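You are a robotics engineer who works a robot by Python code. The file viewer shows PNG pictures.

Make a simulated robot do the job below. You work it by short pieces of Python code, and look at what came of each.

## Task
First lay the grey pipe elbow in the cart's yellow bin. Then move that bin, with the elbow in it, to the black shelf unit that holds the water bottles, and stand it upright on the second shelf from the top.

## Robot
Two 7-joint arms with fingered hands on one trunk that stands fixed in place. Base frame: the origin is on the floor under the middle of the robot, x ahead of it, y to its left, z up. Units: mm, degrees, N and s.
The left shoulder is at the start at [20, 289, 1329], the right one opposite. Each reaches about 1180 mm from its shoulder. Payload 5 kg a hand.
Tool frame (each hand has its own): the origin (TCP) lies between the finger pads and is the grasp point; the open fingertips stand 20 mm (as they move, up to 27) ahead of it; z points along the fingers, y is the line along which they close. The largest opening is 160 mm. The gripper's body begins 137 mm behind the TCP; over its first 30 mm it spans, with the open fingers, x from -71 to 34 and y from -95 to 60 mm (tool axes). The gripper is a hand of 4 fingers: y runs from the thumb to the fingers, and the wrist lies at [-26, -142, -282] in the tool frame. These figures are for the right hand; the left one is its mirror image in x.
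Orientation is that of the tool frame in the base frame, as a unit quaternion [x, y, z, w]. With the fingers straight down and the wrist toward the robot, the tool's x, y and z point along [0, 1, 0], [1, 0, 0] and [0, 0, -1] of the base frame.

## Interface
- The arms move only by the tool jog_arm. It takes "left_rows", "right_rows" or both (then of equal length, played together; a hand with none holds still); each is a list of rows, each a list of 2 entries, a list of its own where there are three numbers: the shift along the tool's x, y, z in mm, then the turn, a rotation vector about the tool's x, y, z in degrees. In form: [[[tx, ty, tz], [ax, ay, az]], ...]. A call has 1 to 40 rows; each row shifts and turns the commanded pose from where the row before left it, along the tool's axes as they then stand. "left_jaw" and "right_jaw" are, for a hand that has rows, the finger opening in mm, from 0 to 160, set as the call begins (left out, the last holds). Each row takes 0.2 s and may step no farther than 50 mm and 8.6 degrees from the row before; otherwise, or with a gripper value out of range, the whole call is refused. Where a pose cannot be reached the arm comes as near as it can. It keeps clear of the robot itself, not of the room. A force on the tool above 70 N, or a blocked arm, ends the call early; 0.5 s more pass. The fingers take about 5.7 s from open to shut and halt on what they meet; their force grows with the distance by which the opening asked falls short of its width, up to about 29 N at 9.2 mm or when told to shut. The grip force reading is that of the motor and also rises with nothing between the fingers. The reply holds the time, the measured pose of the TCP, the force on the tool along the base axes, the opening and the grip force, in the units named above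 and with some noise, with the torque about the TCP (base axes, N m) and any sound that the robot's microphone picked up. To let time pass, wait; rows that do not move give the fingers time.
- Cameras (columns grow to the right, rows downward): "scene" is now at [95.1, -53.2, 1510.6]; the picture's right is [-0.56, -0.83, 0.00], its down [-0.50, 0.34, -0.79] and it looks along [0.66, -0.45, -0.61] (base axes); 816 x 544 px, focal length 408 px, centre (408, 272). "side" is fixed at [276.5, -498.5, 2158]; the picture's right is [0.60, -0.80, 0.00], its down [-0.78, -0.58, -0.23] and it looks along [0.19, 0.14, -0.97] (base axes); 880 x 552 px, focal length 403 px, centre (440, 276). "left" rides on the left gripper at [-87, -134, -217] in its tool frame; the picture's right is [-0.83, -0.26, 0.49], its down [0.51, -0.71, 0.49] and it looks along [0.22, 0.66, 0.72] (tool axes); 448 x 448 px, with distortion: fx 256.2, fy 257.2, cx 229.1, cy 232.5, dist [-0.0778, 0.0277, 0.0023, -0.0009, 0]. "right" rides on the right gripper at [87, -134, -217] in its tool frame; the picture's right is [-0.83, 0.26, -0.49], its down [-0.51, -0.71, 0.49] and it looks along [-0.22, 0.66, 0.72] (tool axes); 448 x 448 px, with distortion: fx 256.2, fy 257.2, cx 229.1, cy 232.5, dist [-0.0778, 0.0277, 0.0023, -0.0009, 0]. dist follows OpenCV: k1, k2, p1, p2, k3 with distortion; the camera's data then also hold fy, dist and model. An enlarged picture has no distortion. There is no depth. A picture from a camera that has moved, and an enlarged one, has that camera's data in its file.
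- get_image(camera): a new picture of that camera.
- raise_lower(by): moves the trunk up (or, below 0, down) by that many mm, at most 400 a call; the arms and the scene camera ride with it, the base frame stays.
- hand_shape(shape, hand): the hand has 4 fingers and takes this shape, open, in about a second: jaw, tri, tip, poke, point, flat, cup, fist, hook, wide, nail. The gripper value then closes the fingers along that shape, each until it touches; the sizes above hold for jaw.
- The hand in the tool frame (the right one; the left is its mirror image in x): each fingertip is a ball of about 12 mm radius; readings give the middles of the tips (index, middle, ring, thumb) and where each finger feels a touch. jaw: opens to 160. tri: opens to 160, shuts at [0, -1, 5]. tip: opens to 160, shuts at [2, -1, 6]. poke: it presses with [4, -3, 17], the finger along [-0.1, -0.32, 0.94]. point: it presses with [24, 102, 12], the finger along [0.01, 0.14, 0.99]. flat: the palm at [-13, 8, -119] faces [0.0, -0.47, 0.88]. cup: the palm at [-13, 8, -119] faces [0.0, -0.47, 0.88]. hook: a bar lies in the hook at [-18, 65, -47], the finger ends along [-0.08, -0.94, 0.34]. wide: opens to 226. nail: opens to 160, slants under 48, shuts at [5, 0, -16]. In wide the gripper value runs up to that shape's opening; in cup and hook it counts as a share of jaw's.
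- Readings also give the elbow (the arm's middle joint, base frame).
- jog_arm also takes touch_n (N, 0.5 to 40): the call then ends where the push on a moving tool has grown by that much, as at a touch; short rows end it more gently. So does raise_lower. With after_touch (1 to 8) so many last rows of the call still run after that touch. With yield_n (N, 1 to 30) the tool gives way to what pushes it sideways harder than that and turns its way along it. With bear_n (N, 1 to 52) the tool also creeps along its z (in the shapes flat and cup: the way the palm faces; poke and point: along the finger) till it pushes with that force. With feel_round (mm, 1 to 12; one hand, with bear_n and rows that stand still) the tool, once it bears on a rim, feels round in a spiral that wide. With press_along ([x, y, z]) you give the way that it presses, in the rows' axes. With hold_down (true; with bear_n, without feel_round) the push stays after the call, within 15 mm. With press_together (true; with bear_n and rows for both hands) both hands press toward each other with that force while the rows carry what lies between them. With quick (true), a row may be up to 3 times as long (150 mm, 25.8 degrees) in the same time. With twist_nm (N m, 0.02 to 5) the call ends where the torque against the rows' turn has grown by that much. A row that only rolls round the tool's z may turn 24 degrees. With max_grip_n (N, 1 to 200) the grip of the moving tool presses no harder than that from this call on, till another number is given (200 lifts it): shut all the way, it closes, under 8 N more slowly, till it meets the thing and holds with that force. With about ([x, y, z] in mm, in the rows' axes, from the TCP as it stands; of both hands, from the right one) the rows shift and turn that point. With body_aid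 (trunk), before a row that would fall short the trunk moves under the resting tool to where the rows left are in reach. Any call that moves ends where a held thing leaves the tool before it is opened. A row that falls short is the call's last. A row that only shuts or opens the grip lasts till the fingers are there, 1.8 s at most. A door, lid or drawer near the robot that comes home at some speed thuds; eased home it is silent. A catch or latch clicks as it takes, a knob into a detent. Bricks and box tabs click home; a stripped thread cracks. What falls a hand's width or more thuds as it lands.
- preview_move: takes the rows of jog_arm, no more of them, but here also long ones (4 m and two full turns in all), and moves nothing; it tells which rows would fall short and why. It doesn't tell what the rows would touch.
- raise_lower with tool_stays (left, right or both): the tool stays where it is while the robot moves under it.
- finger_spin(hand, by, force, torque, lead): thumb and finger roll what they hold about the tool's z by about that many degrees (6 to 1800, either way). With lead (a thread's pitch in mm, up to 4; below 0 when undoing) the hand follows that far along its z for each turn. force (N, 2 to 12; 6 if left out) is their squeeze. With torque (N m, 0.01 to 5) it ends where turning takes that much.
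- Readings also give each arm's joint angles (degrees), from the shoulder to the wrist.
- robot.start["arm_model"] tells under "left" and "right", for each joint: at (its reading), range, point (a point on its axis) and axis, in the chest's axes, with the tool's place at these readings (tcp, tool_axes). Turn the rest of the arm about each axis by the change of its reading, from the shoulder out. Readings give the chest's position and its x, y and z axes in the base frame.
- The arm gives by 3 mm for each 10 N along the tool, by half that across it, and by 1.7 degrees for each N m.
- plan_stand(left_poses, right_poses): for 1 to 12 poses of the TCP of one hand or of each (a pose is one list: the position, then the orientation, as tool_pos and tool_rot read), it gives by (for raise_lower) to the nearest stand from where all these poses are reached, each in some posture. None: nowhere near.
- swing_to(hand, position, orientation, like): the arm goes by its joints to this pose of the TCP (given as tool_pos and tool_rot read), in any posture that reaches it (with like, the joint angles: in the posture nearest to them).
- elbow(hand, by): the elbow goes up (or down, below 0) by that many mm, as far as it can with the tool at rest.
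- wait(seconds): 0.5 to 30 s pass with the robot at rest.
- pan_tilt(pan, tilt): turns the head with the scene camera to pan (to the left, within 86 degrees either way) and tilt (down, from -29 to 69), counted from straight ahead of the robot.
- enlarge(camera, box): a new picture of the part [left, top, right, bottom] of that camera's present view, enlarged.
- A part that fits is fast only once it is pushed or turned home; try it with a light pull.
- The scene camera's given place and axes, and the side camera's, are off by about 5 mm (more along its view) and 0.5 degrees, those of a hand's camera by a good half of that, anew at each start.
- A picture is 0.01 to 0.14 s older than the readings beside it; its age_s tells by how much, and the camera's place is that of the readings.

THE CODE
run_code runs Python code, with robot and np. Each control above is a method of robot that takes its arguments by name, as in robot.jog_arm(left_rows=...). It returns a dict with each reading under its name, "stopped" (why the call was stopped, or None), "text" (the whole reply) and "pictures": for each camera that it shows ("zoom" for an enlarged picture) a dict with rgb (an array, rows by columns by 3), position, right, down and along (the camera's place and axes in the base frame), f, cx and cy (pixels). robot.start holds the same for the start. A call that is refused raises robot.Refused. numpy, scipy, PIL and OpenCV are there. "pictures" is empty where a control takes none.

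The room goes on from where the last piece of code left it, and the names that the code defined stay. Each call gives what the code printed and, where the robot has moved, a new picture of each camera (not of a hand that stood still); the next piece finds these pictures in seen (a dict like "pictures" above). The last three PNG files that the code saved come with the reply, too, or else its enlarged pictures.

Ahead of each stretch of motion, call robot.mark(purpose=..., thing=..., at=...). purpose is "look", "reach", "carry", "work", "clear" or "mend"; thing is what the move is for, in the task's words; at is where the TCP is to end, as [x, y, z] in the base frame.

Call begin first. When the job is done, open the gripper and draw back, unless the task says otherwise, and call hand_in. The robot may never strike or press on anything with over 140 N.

Request:
begin()

```text
The code runs in /workdir/runs/start0.
t: 0.0
left_tool_pos: [839.9, 107.6, 1229.0]
left_tool_rot: [0.707, 0.707, 0.0, 0.0]
left_wrist_force: [0.4, 0.7, 1.0]
left_ft_torque: [-0.02, -0.01, 0.0]
left_finger_gap: 159.6
left_gripper_force: 0.0
left_shape: jaw
left_fingertips: [[-10.9, 91.6, 5.1], [18.8, 91.7, 5.7], [48.4, 92.6, 0.3], [-0.3, -92.4, 2.8]]
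left_joint angles: [143.0, -4.4, 14.8, 78.8, -26.8, -29.9, 32.0]
left_elbow: [313.9, 246.9, 1664.5]
right_tool_pos: [576.1, -384.0, 1155.6]
right_tool_rot: [0.708, 0.707, -0.001, 0.0]
right_wrist_force: [0.1, 0.8, 0.0]
right_ft_torque: [0.02, 0.0, -0.04]
right_finger_gap: 159.6
right_gripper_force: 0.0
right_shape: jaw
right_fingertips: [[11.7, 91.1, 5.0], [-18.7, 92.1, 5.5], [-47.7, 93.7, 0.7], [-0.1, -93.4, 2.8]]
right_joint angles: [168.1, 13.0, -10.9, 128.6, -12.3, -0.9, -4.6]
right_elbow: [142.1, -396.8, 1742.9]
trunk travel left (down, up): [-330.0, 360.0]
chest position: [9.7, -2.2, 1327.1]
chest axes: [[1.0, -0.0004, -0.0072], [0.0004, 1.0, 0.0017], [0.0072, -0.0017, 1.0]]
head pan, tilt: [-34.3, 37.0]
at 0 s; pictures: scene, right, left, side
```

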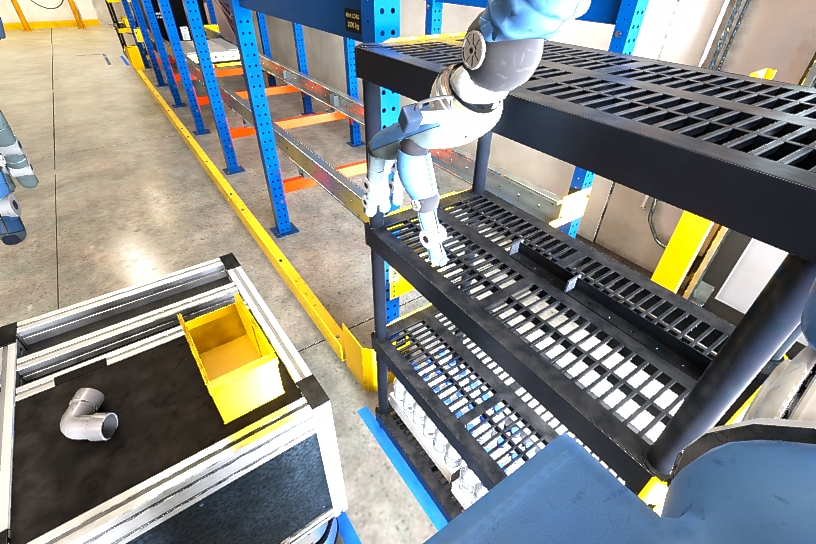

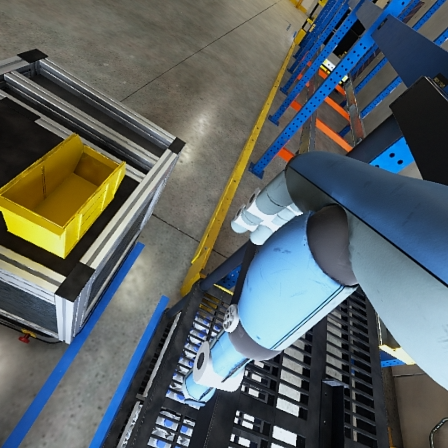

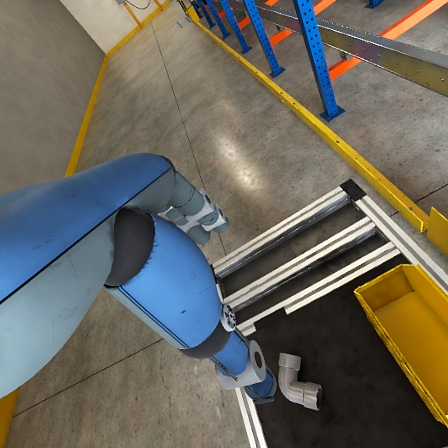

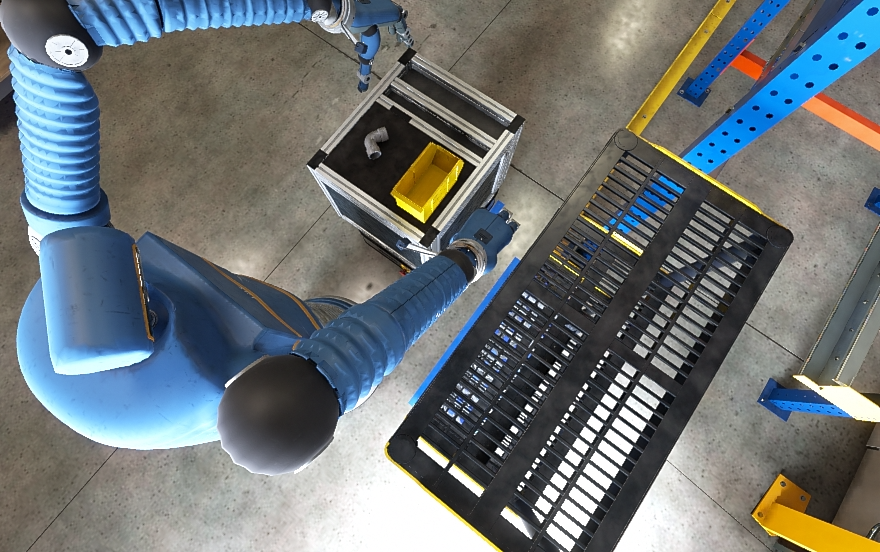

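```python
import numpy as np, cv2, json
from PIL import Image
S=robot.start
print(S.keys())
for k,p in S['pictures'].items():
    print(k,{a:(b if a!='rgb' else b.shape) for a,b in p.items()})
print(json.dumps(S['arm_model'],default=lambda o:np.array(o).tolist())[:5000])
z1=robot.enlarge(camera='side',box=[300,30,540,270])
z2=robot.enlarge(camera='scene',box=[0,240,360,500])
for n,z in (('z1',z1),('z2',z2)):
    p=z['pictures']['zoom']; print({a:(b if a!='rgb' else b.shape) for a,b in p.items()})
    Image.fromarray(p['rgb']).save(n+'.png')
```

```text
dict_keys(['stopped', 'text', 't', 'left_tool_pos', 'left_tool_rot', 'left_wrist_force', 'left_ft_torque', 'left_finger_gap', 'left_gripper_force', 'left_shape', 'left_fingertips', 'left_joint angles', 'left_elbow', 'right_tool_pos', 'right_tool_rot', 'right_wrist_force', 'right_ft_torque', 'right_finger_gap', 'right_gripper_force', 'right_shape', 'right_fingertips', 'right_joint angles', 'right_elbow', 'trunk travel left (down, up)', 'chest position', 'chest axes', 'head pan, tilt', 'pictures', 'arm_model'])
scene {'position': array([  95.1,  -53.2, 1510.6]), 'right': array([-0.564 , -0.8258,  0.0027]), 'down': array([-0.5024,  0.3406, -0.7948]), 'along': array([ 0.6554, -0.4496, -0.6069]), 'f': 408.0, 'cx': 408.0, 'cy': 272.0, 'age_s': 0.053, 'rgb': (544, 816, 3)}
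right {'position': array([ 442.9, -295.8, 1374.5]), 'right': array([ 0.2579, -0.8348,  0.4864]), 'down': array([-0.711 , -0.5049, -0.4896]), 'along': array([ 0.6542, -0.2195, -0.7238]), 'f': 256.2, 'cx': 229.1, 'cy': 232.5, 'fy': 257.2, 'dist': array([-0.0778,  0.0277,  0.0023, -0.0009,  0.    ]), 'model': 'radial', 'age_s': 0.048, 'rgb': (448, 448, 3)}
left {'position': array([ 706.8,   19.9, 1446.1]), 'right': array([-0.2592, -0.8349, -0.4855]), 'down': array([-0.7095,  0.5057, -0.4909]), 'along': array([ 0.6553,  0.2172, -0.7234]), 'f': 256.2, 'cx': 229.1, 'cy': 232.5, 'fy': 257.2, 'dist': array([-0.0778,  0.0277,  0.0023, -0.0009,  0.    ]), 'model': 'radial', 'age_s': 0.043, 'rgb': (448, 448, 3)}
side {'position': array([ 276.5, -498.5, 2158. ]), 'right': array([ 0.5992, -0.8006,  0.    ]), 'down': array([-0.7788, -0.5828, -0.232 ]), 'along': array([ 0.1857,  0.139 , -0.9727]), 'f': 403.2, 'cx': 440.0, 'cy': 276.0, 'age_s': 0.054, 'rgb': (552, 880, 3)}
{"left": {"at": [142.97, -4.41, 14.81, 78.79, -26.84, -29.94, 31.98], "range": [[-66.0, 170.0], [-23.0, 147.0], [-147.0, 147.0], [2.0, 144.0], [-164.0, 164.0], [-115.0, 115.0], [-172.0, 172.0]], "point": [[10.4, 210.5, 0.7], [10.4, 291.3, 0.5], [90.2, 281.2, 107.9], [302.8, 248.7, 338.0], [432.2, 212.7, 313.0], [675.1, 138.2, 193.7], [708.8, 138.1, 150.2]], "axis": [[0.0, -1.0, 0.0017], [-0.8027, 0.001, 0.5964], [-0.5946, 0.0756, -0.8004], [0.2495, 0.9638, -0.0944], [-0.8653, 0.2656, 0.425], [-0.4189, -0.8489, -0.3223], [-0.6125, 0.0021, 0.7905]], "slides": [false, false, false, false, false, false, false], "tcp": [821.3, 111.1, -86.3], "tool_axes": [[0.0003, 1.0, -0.0024], [0.9999, -0.0002, 0.0134], [0.0134, -0.0024, -0.9999]]}, "right": {"at": [168.12, 13.04, -10.88, 128.59, -12.29, -0.91, -4.62], "range": [[-66.0,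 170.0], [-23.0, 147.0], [-147.0, 147.0], [2.0, 144.0], [-164.0, 164.0], [-115.0, 115.0], [-172.0, 172.0]], "point": [[10.4, -206.0, 1.4], [10.4, -286.8, 1.5], [36.4, -316.9, 129.6], [130.1, -393.4, 420.5], [238.5, -404.0, 338.1], [413.9, -405.2, 118.9], [447.5, -405.4, 75.4]], "axis": [[0.0, -1.0, 0.0017], [0.98, -0.0003, -0.1988], [0.1937, -0.224, 0.9552], [0.229, 0.957, 0.178], [0.6248, -0.0043, -0.7807], [-0.0649, -0.9968, -0.0465], [0.6124, -0.003, -0.7906]], "slides": [false, false, false, false, false, false, false], "tcp": [560.1, -379.8, -161.2], "tool_axes": [[0.0012, 1.0, -0.0029], [0.9999, -0.0012, 0.0133], [0.0133, -0.0029, -0.9999]]}}
{'position': array([ 276.5, -498.5, 2158. ]), 'right': array([ 0.5992, -0.8006,  0.    ]), 'down': array([-0.7788, -0.5828, -0.232 ]), 'along': array([ 0.1857,  0.139 , -0.9727]), 'f': 927.3, 'cx': 486.0, 'cy': 565.8, 'age_s': 0.054, 'rgb': (552, 880, 3)}
{'position': array([  95.1,  -53.2, 1510.6]), 'right': array([-0.564 , -0.8258,  0.0027]), 'down': array([-0.5024,  0.3406, -0.7948]), 'along': array([ 0.6554, -0.4496, -0.6069]), 'f': 853.6, 'cx': 853.7, 'cy': 67.0, 'age_s': 0.053, 'rgb': (544, 816, 3)}
at 0 s; pictures: z1.png, z2.png
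```

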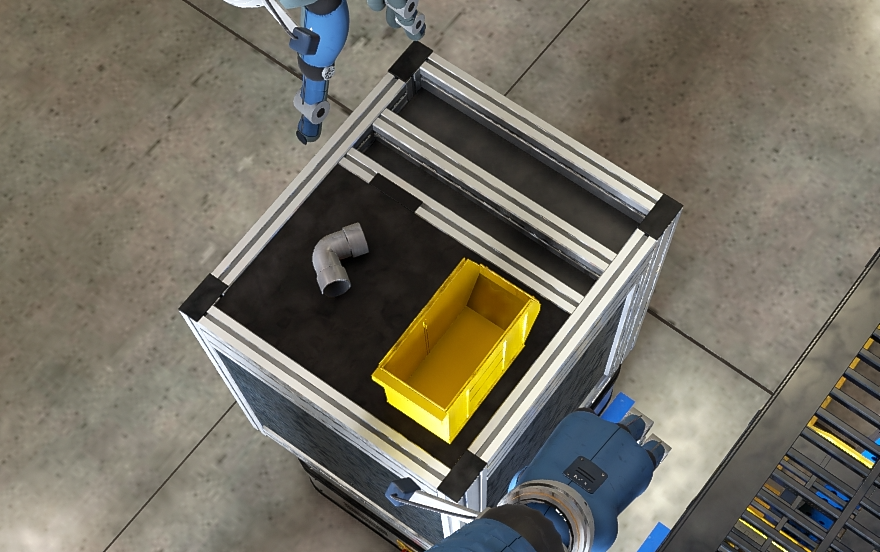

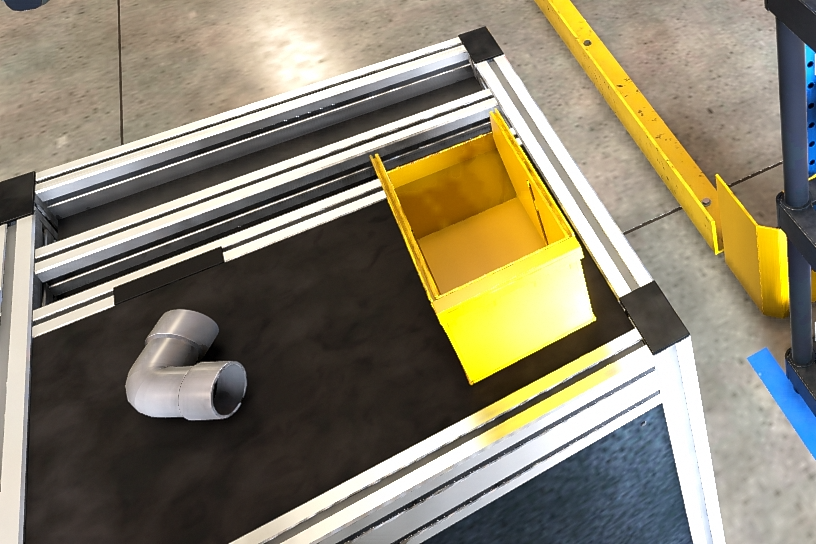

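```python
def ray(p,u,v):
    if 'dist' in p and p.get('dist') is not None and np.any(p['dist']):
        K=np.array([[p['f'],0,p['cx']],[0,p.get('fy',p['f']),p['cy']],[0,0,1]])
        x,y=cv2.undistortPoints(np.array([[[u,v]]],float),K,np.array(p['dist'],float))[0,0]
    else:
        x=(u-p['cx'])/p['f'];y=(v-p['cy'])/p.get('fy',p['f'])
    d=x*np.array(p['right'])+y*np.array(p['down'])+np.array(p['along'])
    return np.array(p['position'],float),d/np.linalg.norm(d)
def tri(*obs):
    A=np.zeros((3,3));b=np.zeros(3);rs=[ray(*o) for o in obs]
    for o,d in rs:
        M=np.eye(3)-np.outer(d,d);A+=M;b+=M@o
    X=np.linalg.solve(A,b)
    return X.round(1),[round(float(np.linalg.norm(np.cross(X-o,d))),1) for o,d in rs]
def onz(p,u,v,z):
    o,d=ray(p,u,v);return (o+d*(z-o[2])/d[2]).round(1)
def proj(p,X):
    X=np.atleast_2d(np.array(X,float))-np.array(p['position'])
    c=np.stack([X@np.array(p['right']),X@np.array(p['down']),X@np.array(p['along'])],1)
    K=np.array([[p['f'],0,p['cx']],[0,p.get('fy',p['f']),p['cy']],[0,0,1]])
    d=np.array(p['dist'],float) if p.get('dist') is not None else np.zeros(5)
    return cv2.projectPoints(c,np.zeros(3),np.zeros(3),K,d)[0][:,0]
def zoom(cam,box,name):
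    p=robot.enlarge(camera=cam,box=box)['pictures']['zoom']
    Image.fromarray(p['rgb']).save(name+'.png');return p
Z1=z1['pictures']['zoom'];Z2=z2['pictures']['zoom']
P0=S['pictures']
bs=zoom('side',[375,132,485,232],'bs')
bc=zoom('scene',[160,285,310,435],'bc')
br=zoom('right',[0,120,150,270],'br')
```

```text
at 0 s; pictures: bs.png, bc.png, br.png
```

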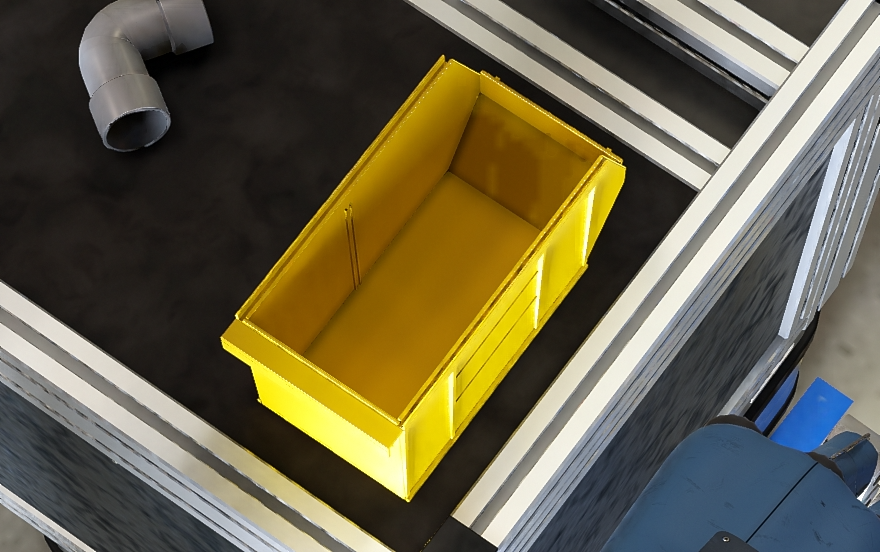

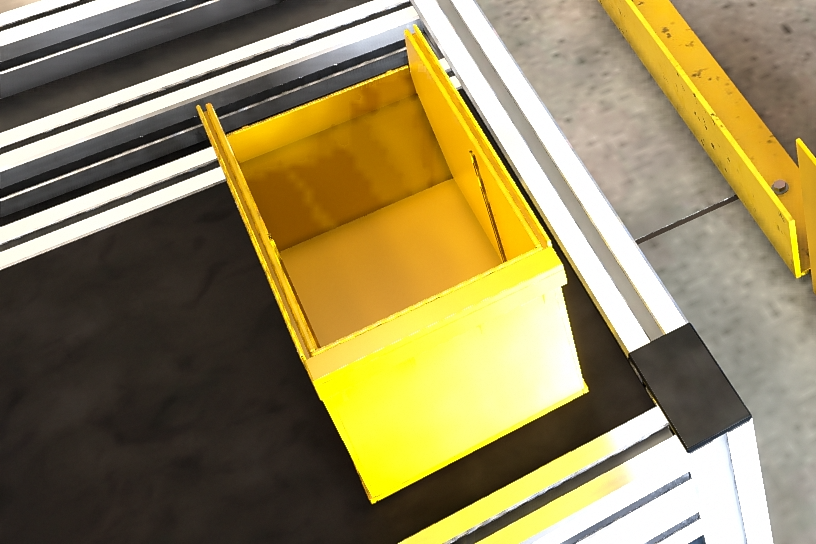

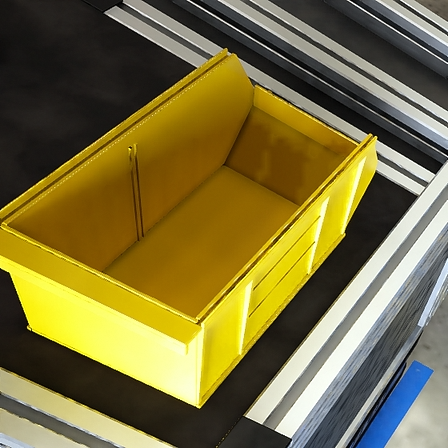

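```python
pts={
'bot near right':((bs,408,501),(bc,588,390),(br,200,407)),
'bot near left':((bs,258,402),(bc,372,502),(br,28,329)),
'top far left outer':((bs,443,56),(bc,198,106),(br,225,49)),
'top far right':((bs,622,162),(bc,416,26),(br,375,136)),
'top near left inner':((bs,245,320),(bc,311,352),(br,5,226)),
'top near right inner':((bs,400,422),(bc,543,247),(br,197,320)),
'lip left':((bs,221,338),(bc,313,381)),
'lip right':((bs,389,447),(bc,563,266),(br,186,343)),
'floor far left':((bs,449,171),(br,224,165)),
'front top left':((bs,481,73),(br,255,85)),
'bot far right':((bs,587,267),(br,344,236)),
}
for k,o in pts.items(): print(k,*tri(*o))
es=zoom('side',[350,115,410,170],'es')
ec=zoom('scene',[45,375,135,455],'ec')
el=zoom('left',[260,340,340,420],'el')
```

```text
bot near right [ 661.7 -142.   798.6] [2.6, 7.0, 6.2]
bot near left [658.1 -21.  797.5] [2.9, 7.2, 6.2]
top far left outer [873.6 -12.7 920.6] [2.5, 7.2, 5.7]
top far right [ 884.5 -137.9  913.9] [5.1, 7.7, 3.4]
top near left inner [662. -24. 917.] [3.0, 6.9, 6.0]
top near right inner [ 663.8 -139.2  919.2] [1.8, 5.3, 4.5]
lip left [640.1 -19.6 926.1] [3.3, 3.3]
lip right [ 647.8 -143.4  917.3] [1.9, 4.9, 4.5]
floor far left [867.3 -20.7 790.4] [2.9, 2.9]
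front top left [903.6 -20.9 864.3] [2.7, 2.7]
bot far right [ 863.1 -138.9  794.9] [3.0, 3.0]
at 0 s; pictures: es.png, ec.png, el.png
```

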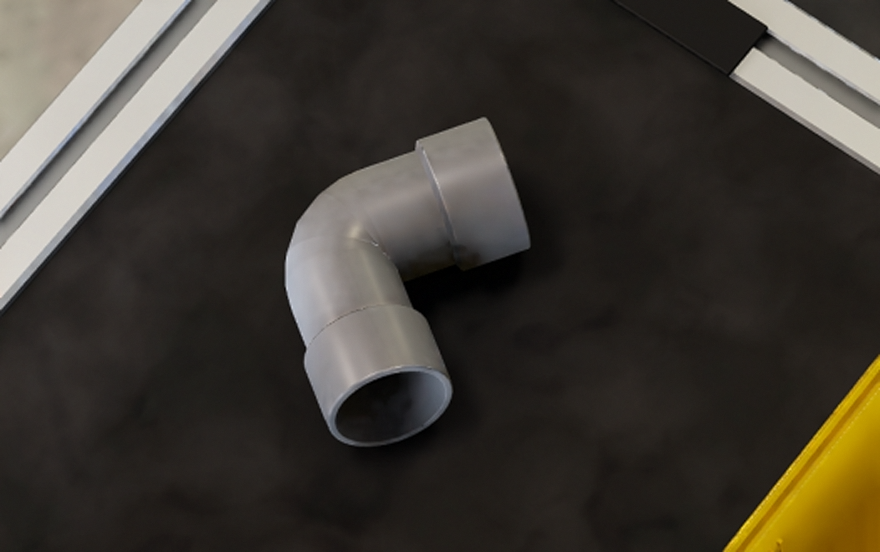

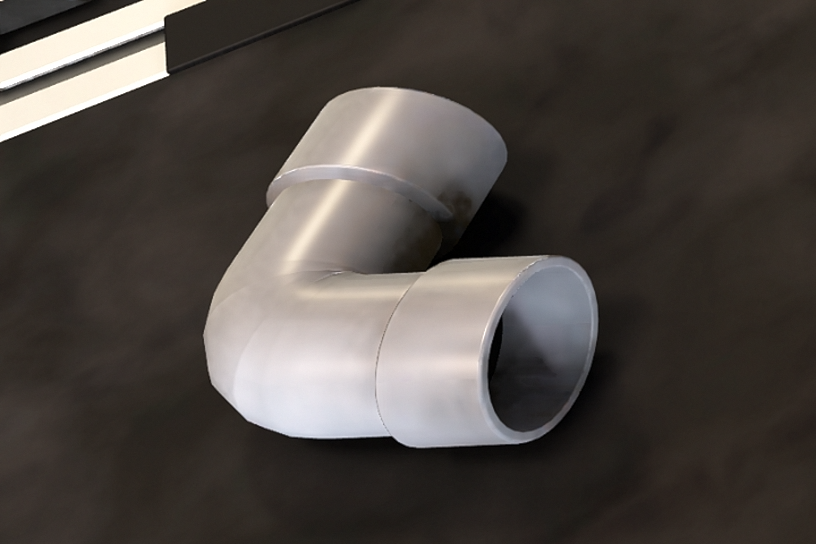

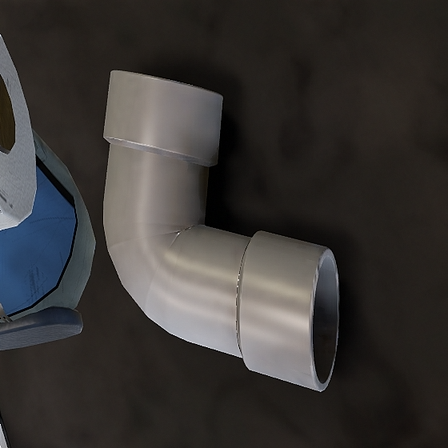

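```python
print('open end',tri((es,392,407),(ec,540,349),(el,325,320)))
bl=zoom('left',[290,240,448,448],'bl')
s1=zoom('scene',[330,20,600,290],'s1')
s2=zoom('scene',[340,170,816,544],'s2')
```

```text
open end (array([751.4, 151.9, 829.5]), [1.2, 7.0, 6.5])
at 0 s; pictures: bl.png, s1.png, s2.png
```

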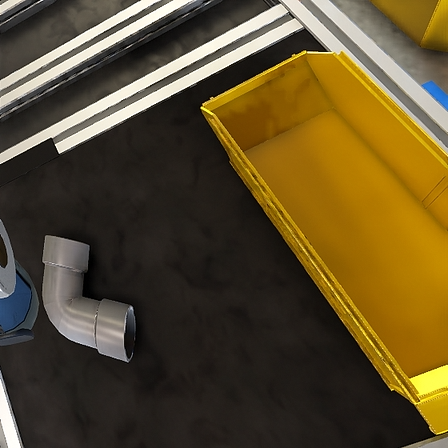

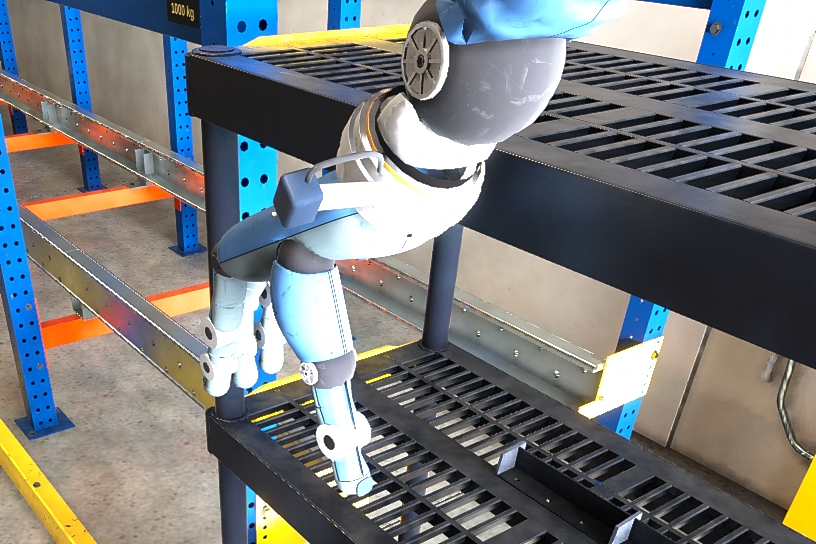

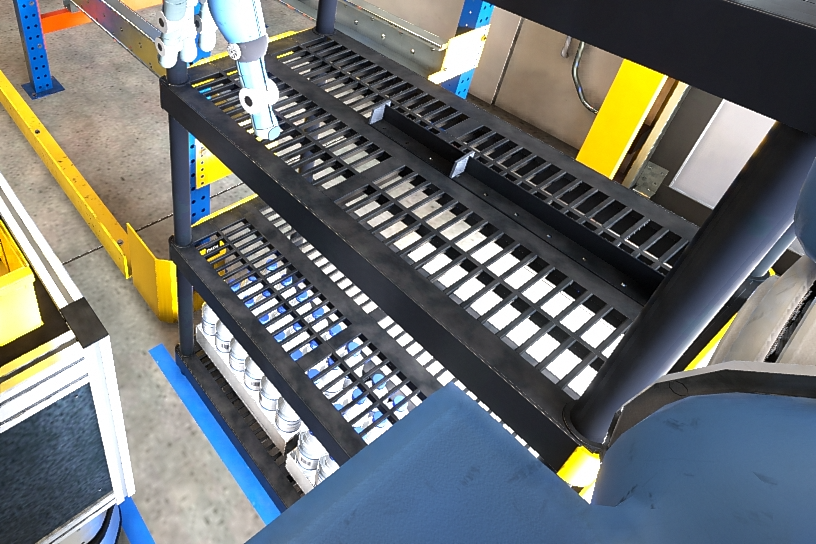

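```python
s3=zoom('scene',[480,210,740,400],'s3')
s4=zoom('side',[500,110,820,360],'s4')
s5=zoom('right',[150,220,420,448],'s5')
```

```text
at 0 s; pictures: s3.png, s4.png, s5.png
```

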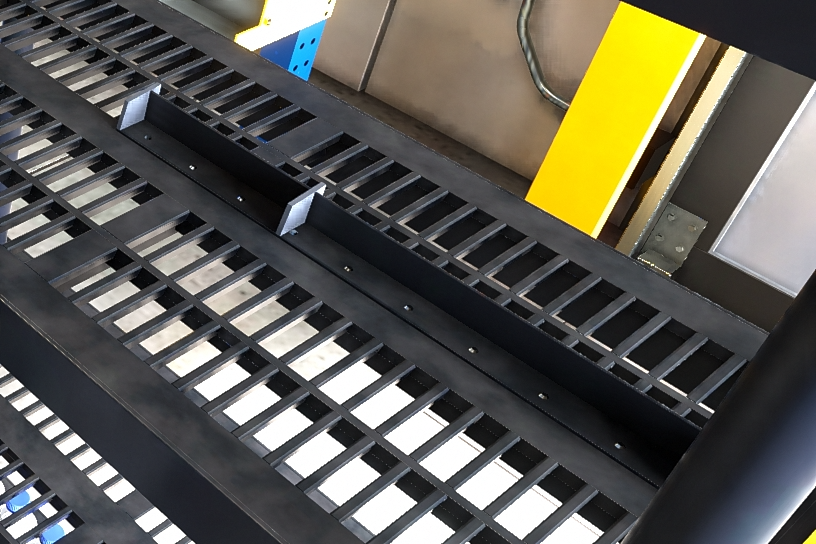

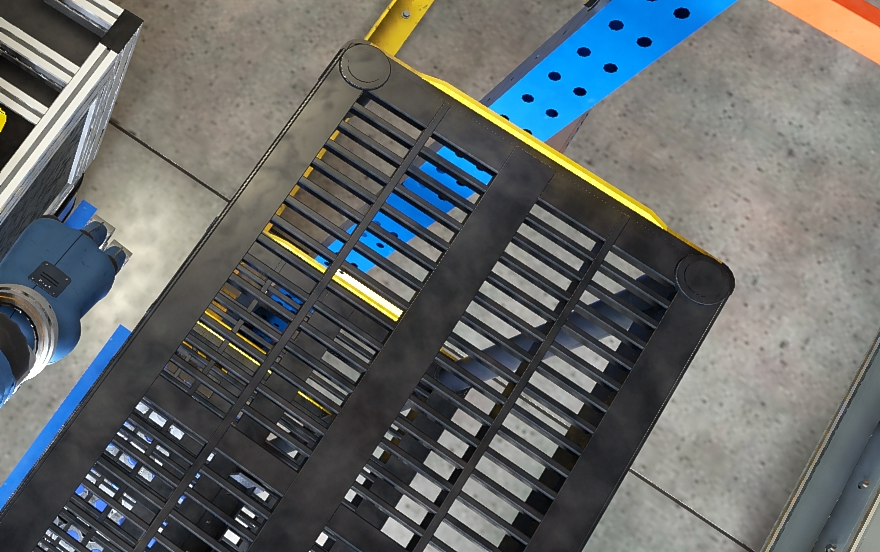

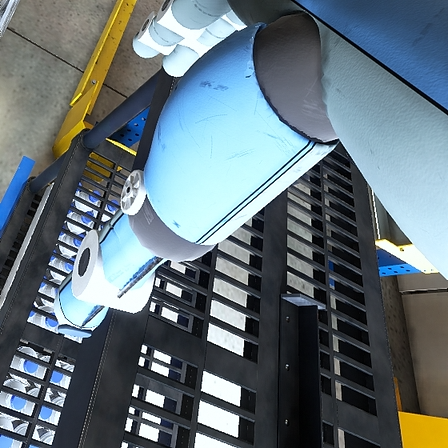

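```python
X,e=tri((s4,365,66),(s1,215,50));print('post cap',X,e)
zt=X[2]
for n,(u,v) in {'cap far back':(701,278)}.items(): print(n,onz(s4,u,v,zt))
print('cap near front',onz(P0['side'],403,447,zt))
for uv in [(347,43),(230,202),(130,333),(0,513)]: print('front edge',onz(s4,*uv,zt))
print('rail corner',tri((s3,118,129),(s5,281,296)))
print('rail top back',tri((s3,160,85),(s5,318,304)))
c1=zoom('scene',[335,190,455,290],'c1')
c2=zoom('right',[165,255,255,345],'c2')
c3=zoom('side',[370,380,560,552],'c3')
```

```text
post cap [ 917.9 -524.6 1371.5] [4.6, 4.6]
cap far back [ 910.7 -891.6 1371.5]
cap near front [ 129.9 -524.  1371.5]
front edge [ 925.5 -500.7 1371.5]
front edge [ 712.3 -499.6 1371.5]
front edge [ 548.5 -496.2 1371.5]
front edge [ 345.2 -497.  1371.5]
rail corner (array([ 603.2, -691. ,  970.6]), [6.0, 6.0])
rail top back (array([ 604.9, -730.7,  994.5]), [1.7, 1.7])
at 0 s; pictures: c1.png, c2.png, c3.png
```

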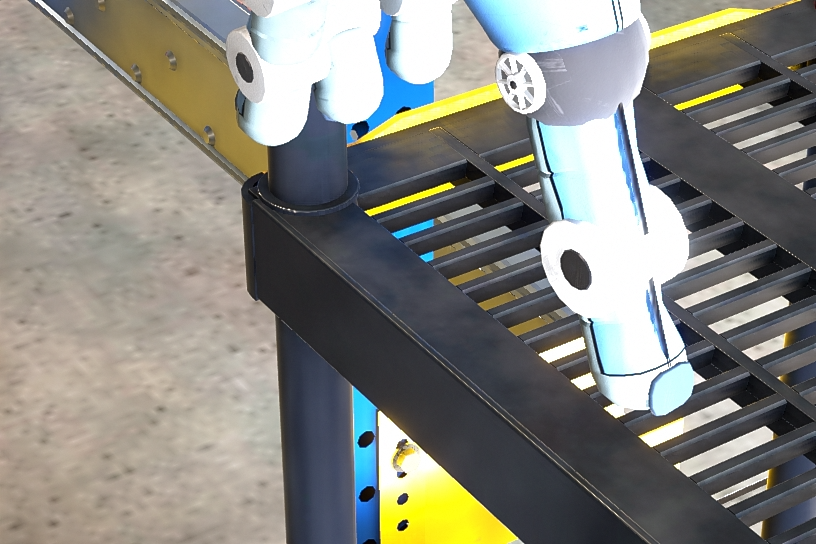

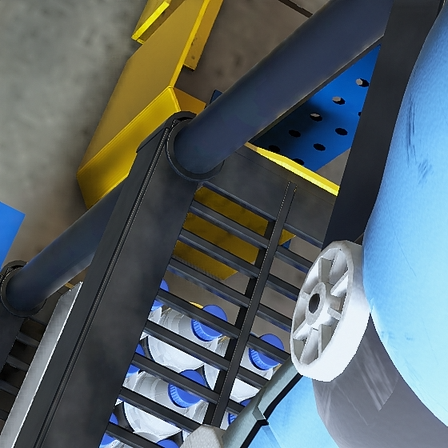

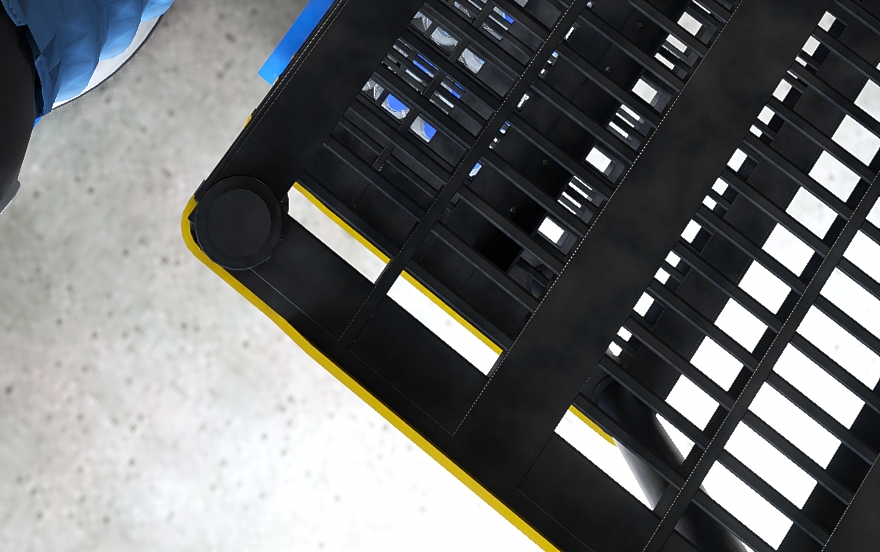

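```python
print('post base',tri((c1,308,185),(c2,196,148)))
print('rib end',tri((c1,436,128),(c2,293,181)))
L={'capFR':tri((Z1,660,216),(Z2,480,45))[0],'capNR':tri((Z1,462,476),(Z2,655,317))[0],'tab':tri((Z1,418,210),(Z2,222,255))[0]}
print(L)
def patches(X,name,cams=('scene','side','right','left'),half=(18,14,18,18)):
    out={};ims=[]
    for c,h in zip(cams,half):
        u,v=proj(P0[c],X)[0];H,W=P0[c]['rgb'].shape[:2]
        if not(h<u<W-h and h<v<H-h): ims.append(np.zeros((440,440,3),np.uint8));continue
        p=robot.enlarge(camera=c,box=[int(u-h),int(v-h),int(u+h),int(v+h)])['pictures']['zoom']
        H,W=p['rgb'].shape[:2]
        uu,vv=proj(p,X)[0];x0=int(np.clip(uu-220,0,W-440));y0=int(np.clip(vv-220,0,H-440))
        q=dict(p);q['rgb']=p['rgb'][y0:y0+440,x0:x0+440];i=len(ims)
        q['cx']=p['cx']-x0+440*(i%2);q['cy']=p['cy']-y0+440*(i//2)
        out[c]=q;ims.append(q['rgb'])
    Image.fromarray(np.vstack([np.hstack(ims[:2]),np.hstack(ims[2:])])).save(name+'.png');return out
PA={k:patches(X,k,half=(25,20,25,25)) for k,X in L.items()}
```

```text
post base (array([ 552.9, -331. , 1193.3]), [17.8, 17.8])
rib end (array([ 539.8, -351.8, 1211.2]), [6.6, 6.6])
{'capFR': array([1184.3, -174.1,  806.9]), 'capNR': array([ 628.6, -187.9,  805.6]), 'tab': array([952.8, 152.5, 807.4])}
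at 0 s; pictures: capFR.png, capNR.png, tab.png
```

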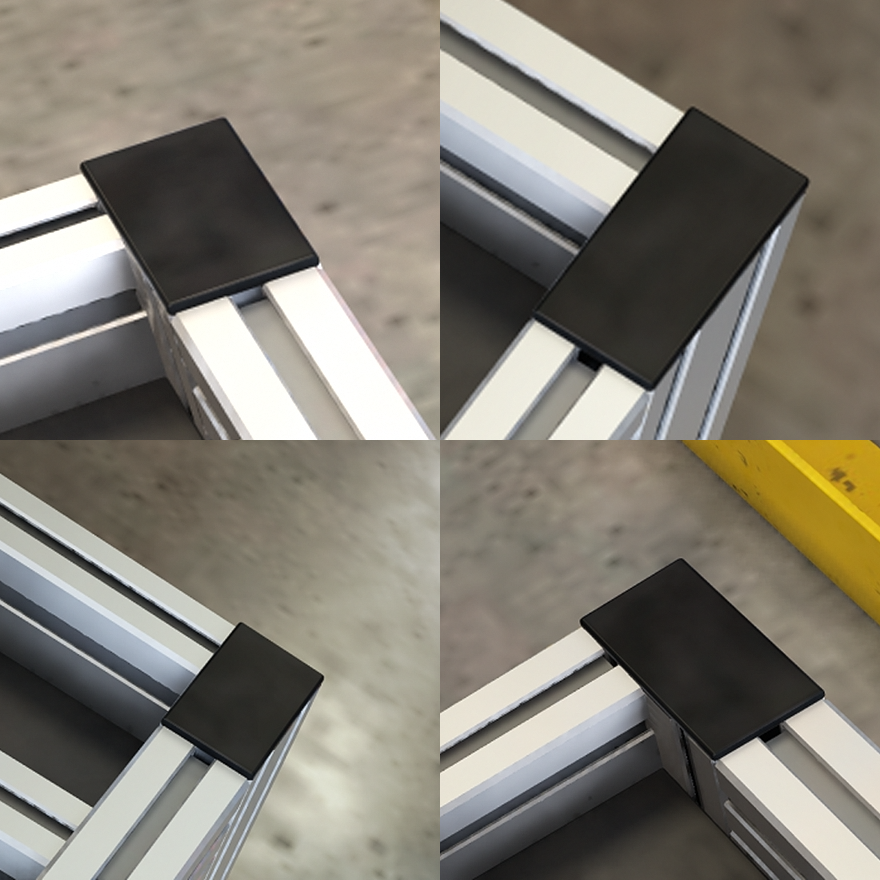

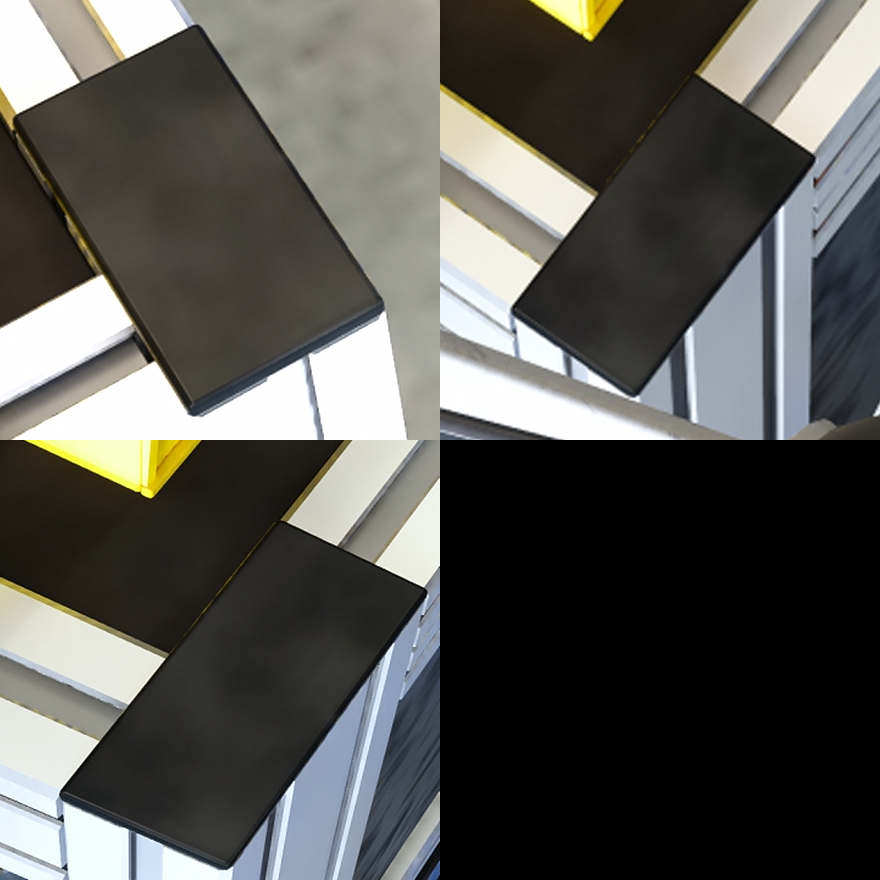

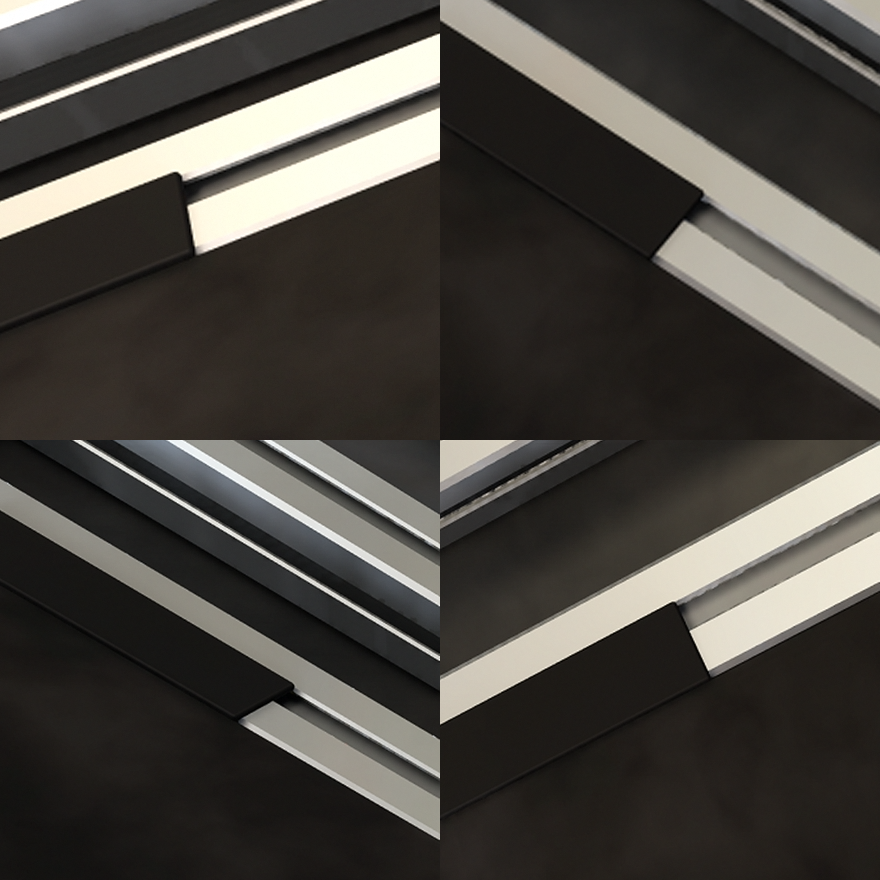

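```python
L2={'tape':onz(P0['scene'],362,410,0),'capFL':onz(Z1,411,61,806),'tape2':onz(Z1,627,398,0)}
print(L2)
PA.update({k:patches(X,k,half=(25,20,25,25)) for k,X in L2.items()})
```

```text
{'tape': array([1041.9, -469.3,    0. ]), 'capFL': array([1172.9,  333.7,  806. ]), 'tape2': array([1245.1, -213.9,    0. ])}
at 0 s; pictures: tape.png, capFL.png, tape2.png
```

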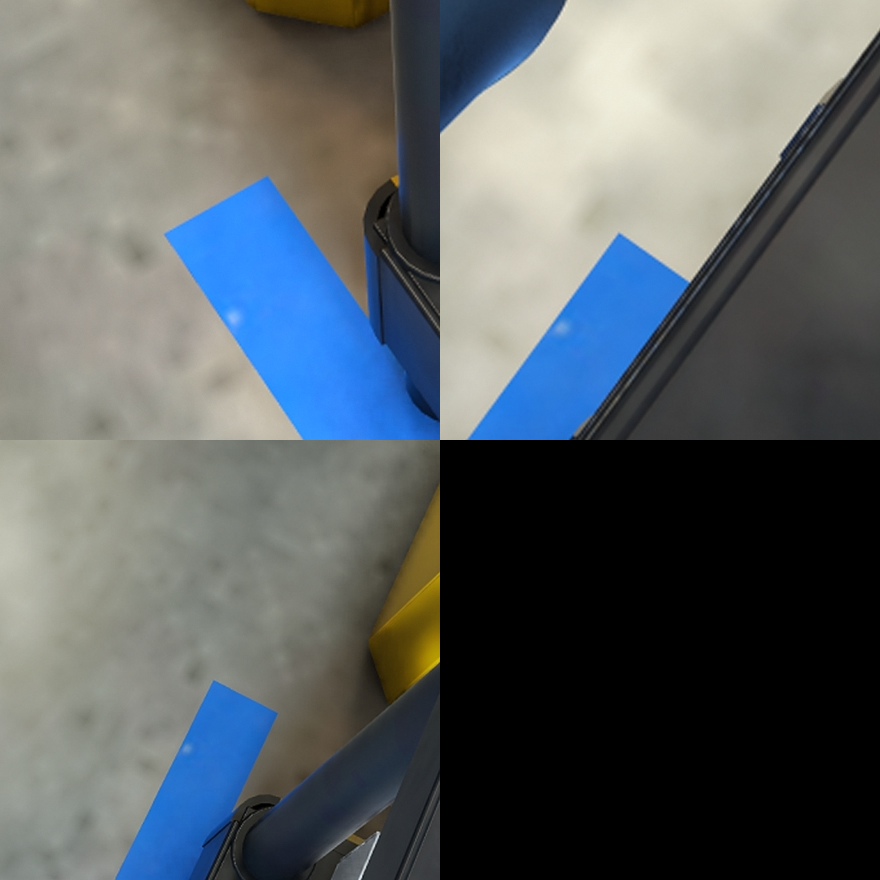

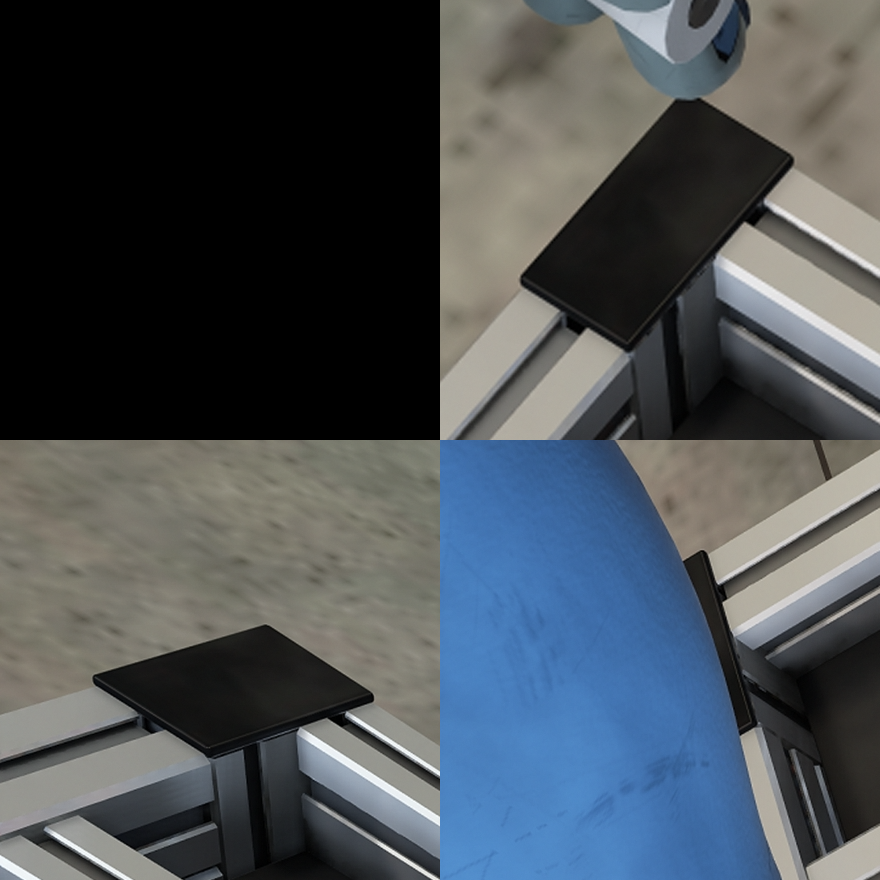

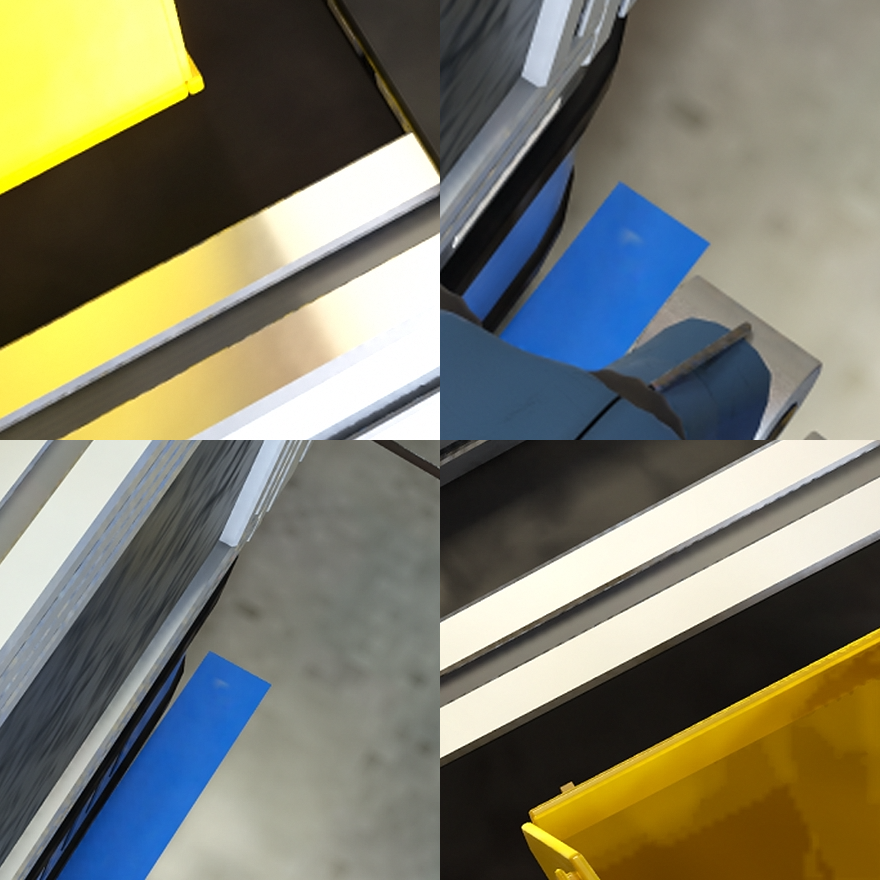

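```python
from scipy.spatial.transform import Rotation as Rot
from scipy.optimize import least_squares
def O(k,**kw): return [(c,PA[k][c],*uv) for c,uv in kw.items()]
obs={
'FR1':O('capFR',scene=(81,163),side=(692,107),right=(241,622),left=(581,620)),
'FR2':O('capFR',scene=(224,118),side=(808,179),right=(324,676),left=(682,558)),
'FR3':O('capFR',scene=(319,260),side=(651,386),right=(250,776),left=(825,692)),
'FR4':O('capFR',scene=(171,308),side=(534,314),right=(162,720),left=(715,757)),
'NR1':O('capNR',scene=(15,117),side=(696,72),right=(282,520)),
'NR2':O('capNR',scene=(198,24),side=(814,154),right=(428,590)),
'NR3':O('capNR',scene=(383,303),side=(635,393),right=(229,865)),
'NR4':O('capNR',scene=(191,408),side=(512,308),right=(60,794)),
'tab':O('tab',scene=(181,172),side=(703,191),right=(294,685),left=(676,601)),
'FL1':O('capFL',side=(794,158),right=(374,694),left=(705,549)),
'FL2':O('capFL',side=(627,346),right=(208,752),left=(755,724)),
'FL3':O('capFL',side=(521,279),right=(93,677)),
'f_tape':O('tape',scene=(164,234),side=(619,233),right=(214,680)),
'f_tapeb':O('tape',scene=(268,176),right=(278,713)),
'f_tape2':O('tape2',side=(621,181),right=(210,651)),
'f_tape2b':O('tape2',side=(711,244),right=(271,685)),
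'open':[('side',es,392,407),('scene',ec,540,349),('left',el,325,320)],
'cap':[('side',s4,365,66),('scene',s1,215,49)],
'binBR':[('side',PA['capNR']['side'],589,41),('right',PA['capNR']['right'],151,497),('scene',PA['tape2']['scene'],203,90)],
}
cams=['scene','side','right','left']
def corr(p,d):
    q=dict(p);B=np.array([p['right'],p['down'],p['along']]).T
    q['position']=np.array(p['position'])+B@d[:3]
    B2=B@Rot.from_rotvec(np.radians(d[3:])).as_matrix()
    q['right'],q['down'],q['along']=B2.T;return q
names=list(obs)
X0=np.array([tri(*[o[1:] for o in obs[n]])[0] for n in names])
sig={'scene':[4,4,7,.4,.4,.4],'side':[4,4,7,.4,.4,.4],'right':[2.3,2.3,4,.25,.25,.25],'left':[2.3,2.3,4,.25,.25,.25]}
def res(x):
    D=dict(zip(cams,x[:24].reshape(4,6)));X=x[24:].reshape(-1,3);r=[]
    for n,Xi in zip(names,X):
        for c,p,u,v in obs[n]:
            r+=list((proj(corr(p,D[c]),Xi)[0]-[u,v])/p['f']/0.0008)
        if n.startswith('f_'): r.append((Xi[2]-0.5)/1)
    zc=[Xi[2] for n,Xi in zip(names,X) if n[:2] in('FR','NR','FL')]
    r+=list((np.array(zc)-np.mean(zc))/1.0)
    for c in cams: r+=list(D[c]/sig[c])
    return np.array(r)
sol=least_squares(res,np.r_[np.zeros(24),X0.ravel()],x_scale='jac')
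D=dict(zip(cams,sol.x[:24].reshape(4,6)));print(sol.cost,{c:d.round(2) for c,d in D.items()})
C=np.linalg.inv(sol.jac.T@sol.jac);sd=np.sqrt(np.diag(C))[24:].reshape(-1,3)
for n,Xi,s in zip(names,sol.x[24:].reshape(-1,3),sd): print(n,Xi.round(1),s.round(1))
def camof(p):
    return min(cams,key=lambda c:np.linalg.norm(P0[c]['position']-p['position']))
def K(p,c=None): return corr(p,D[c or camof(p)])
def T(*o): return tri(*[(K(p),u,v) for p,u,v in o])
for k,o in pts.items(): print(k,*T(*o))
print('rail corner',T((s3,118,129),(s5,281,296)),T((s3,127,101),(s5,281,296)),T((s3,160,85),(s5,318,304)))
```

```text
7.813137130814557 {'scene': array([-0.45, -1.  , -0.66, -0.14,  0.79, -0.26]), 'side': array([-1.18, -2.57,  2.56, -0.2 ,  0.28, -0.18]), 'right': array([ 0.56,  0.63,  1.18,  0.12, -0.11, -0.02]), 'left': array([-0.03,  0.23, -2.19,  0.  , -0.17,  0.11])}
FR1 [1222.2 -164.6  801.3] [4.  2.7 3.1]
FR2 [1222.9 -203.2  801.4] [4.  2.8 3.1]
FR3 [1143.9 -204.6  801.1] [3.7 2.6 3.1]
FR4 [1143.2 -166.1  801. ] [3.7 2.6 3.1]
NR1 [ 667.7 -175.8  801. ] [2.4 2.1 3.1]
NR2 [ 668.3 -214.1  801.2] [2.4 2.1 3.2]
NR3 [ 589.8 -215.7  801. ] [2.4 2.1 3.1]
NR4 [ 588.6 -176.9  801.2] [2.4 2.1 3.1]
tab [970.9 145.9 796.7] [3.2 2.7 3.2]
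FL1 [1212.2  310.3  801.6] [4.3 3.6 3.2]
FL2 [1133.3  309.3  800.9] [3.9 3.5 3.2]
FL3 [1132.9  348.   801.2] [4.1 3.8 3.2]
f_tape [ 1.030e+03 -4.682e+02  5.000e-01] [4.3 3.7 1. ]
f_tapeb [ 1.0299e+03 -5.1400e+02  5.0000e-01] [4.4 3.8 1. ]
f_tape2 [ 1.2505e+03 -2.0020e+02  5.0000e-01] [4.7 3.9 1. ]
f_tape2b [ 1.250e+03 -2.458e+02  5.000e-01] [4.7 3.9 1. ]
open [752.8 149.6 818.9] [2.8 2.4 3.3]
cap [ 915.  -528.7 1372.1] [3.2 2.5 2.4]
binBR [ 660.4 -147.2  794.9] [2.5 2.2 3.4]
bot near right [ 660.4 -147.3  796.6] [0.2, 0.1, 0.3]
bot near left [655.9 -27.1 797.3] [0.6, 0.7, 0.2]
top far left outer [869.1 -19.3 921.6] [0.4, 0.3, 0.7]
top far right [ 880.9 -143.6  914. ] [4.5, 0.6, 4.9]
top near left inner [659.6 -29.9 917.3] [0.7, 1.1, 1.0]
top near right inner [ 662.1 -144.4  918.5] [0.5, 0.8, 0.8]
lip left [640.6 -26.1 919.5] [0.3, 0.3]
lip right [ 646.2 -148.5  916.5] [0.5, 1.1, 0.7]
floor far left [862.6 -26.7 798.1] [0.3, 0.3]
front top left [899.4 -26.  869.7] [0.2, 0.2]
bot far right [ 864.6 -140.8  792.4] [0.1, 0.1]
rail corner (array([ 612.8, -718.3,  949.7]), [0.3, 0.3]) (array([ 594.9, -688.4,  992.5]), [9.2, 9.2]) (array([ 615.2, -760.9,  973.8]), [3.8, 3.8])
at 0 s; pictures: none, as the robot has not moved
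```

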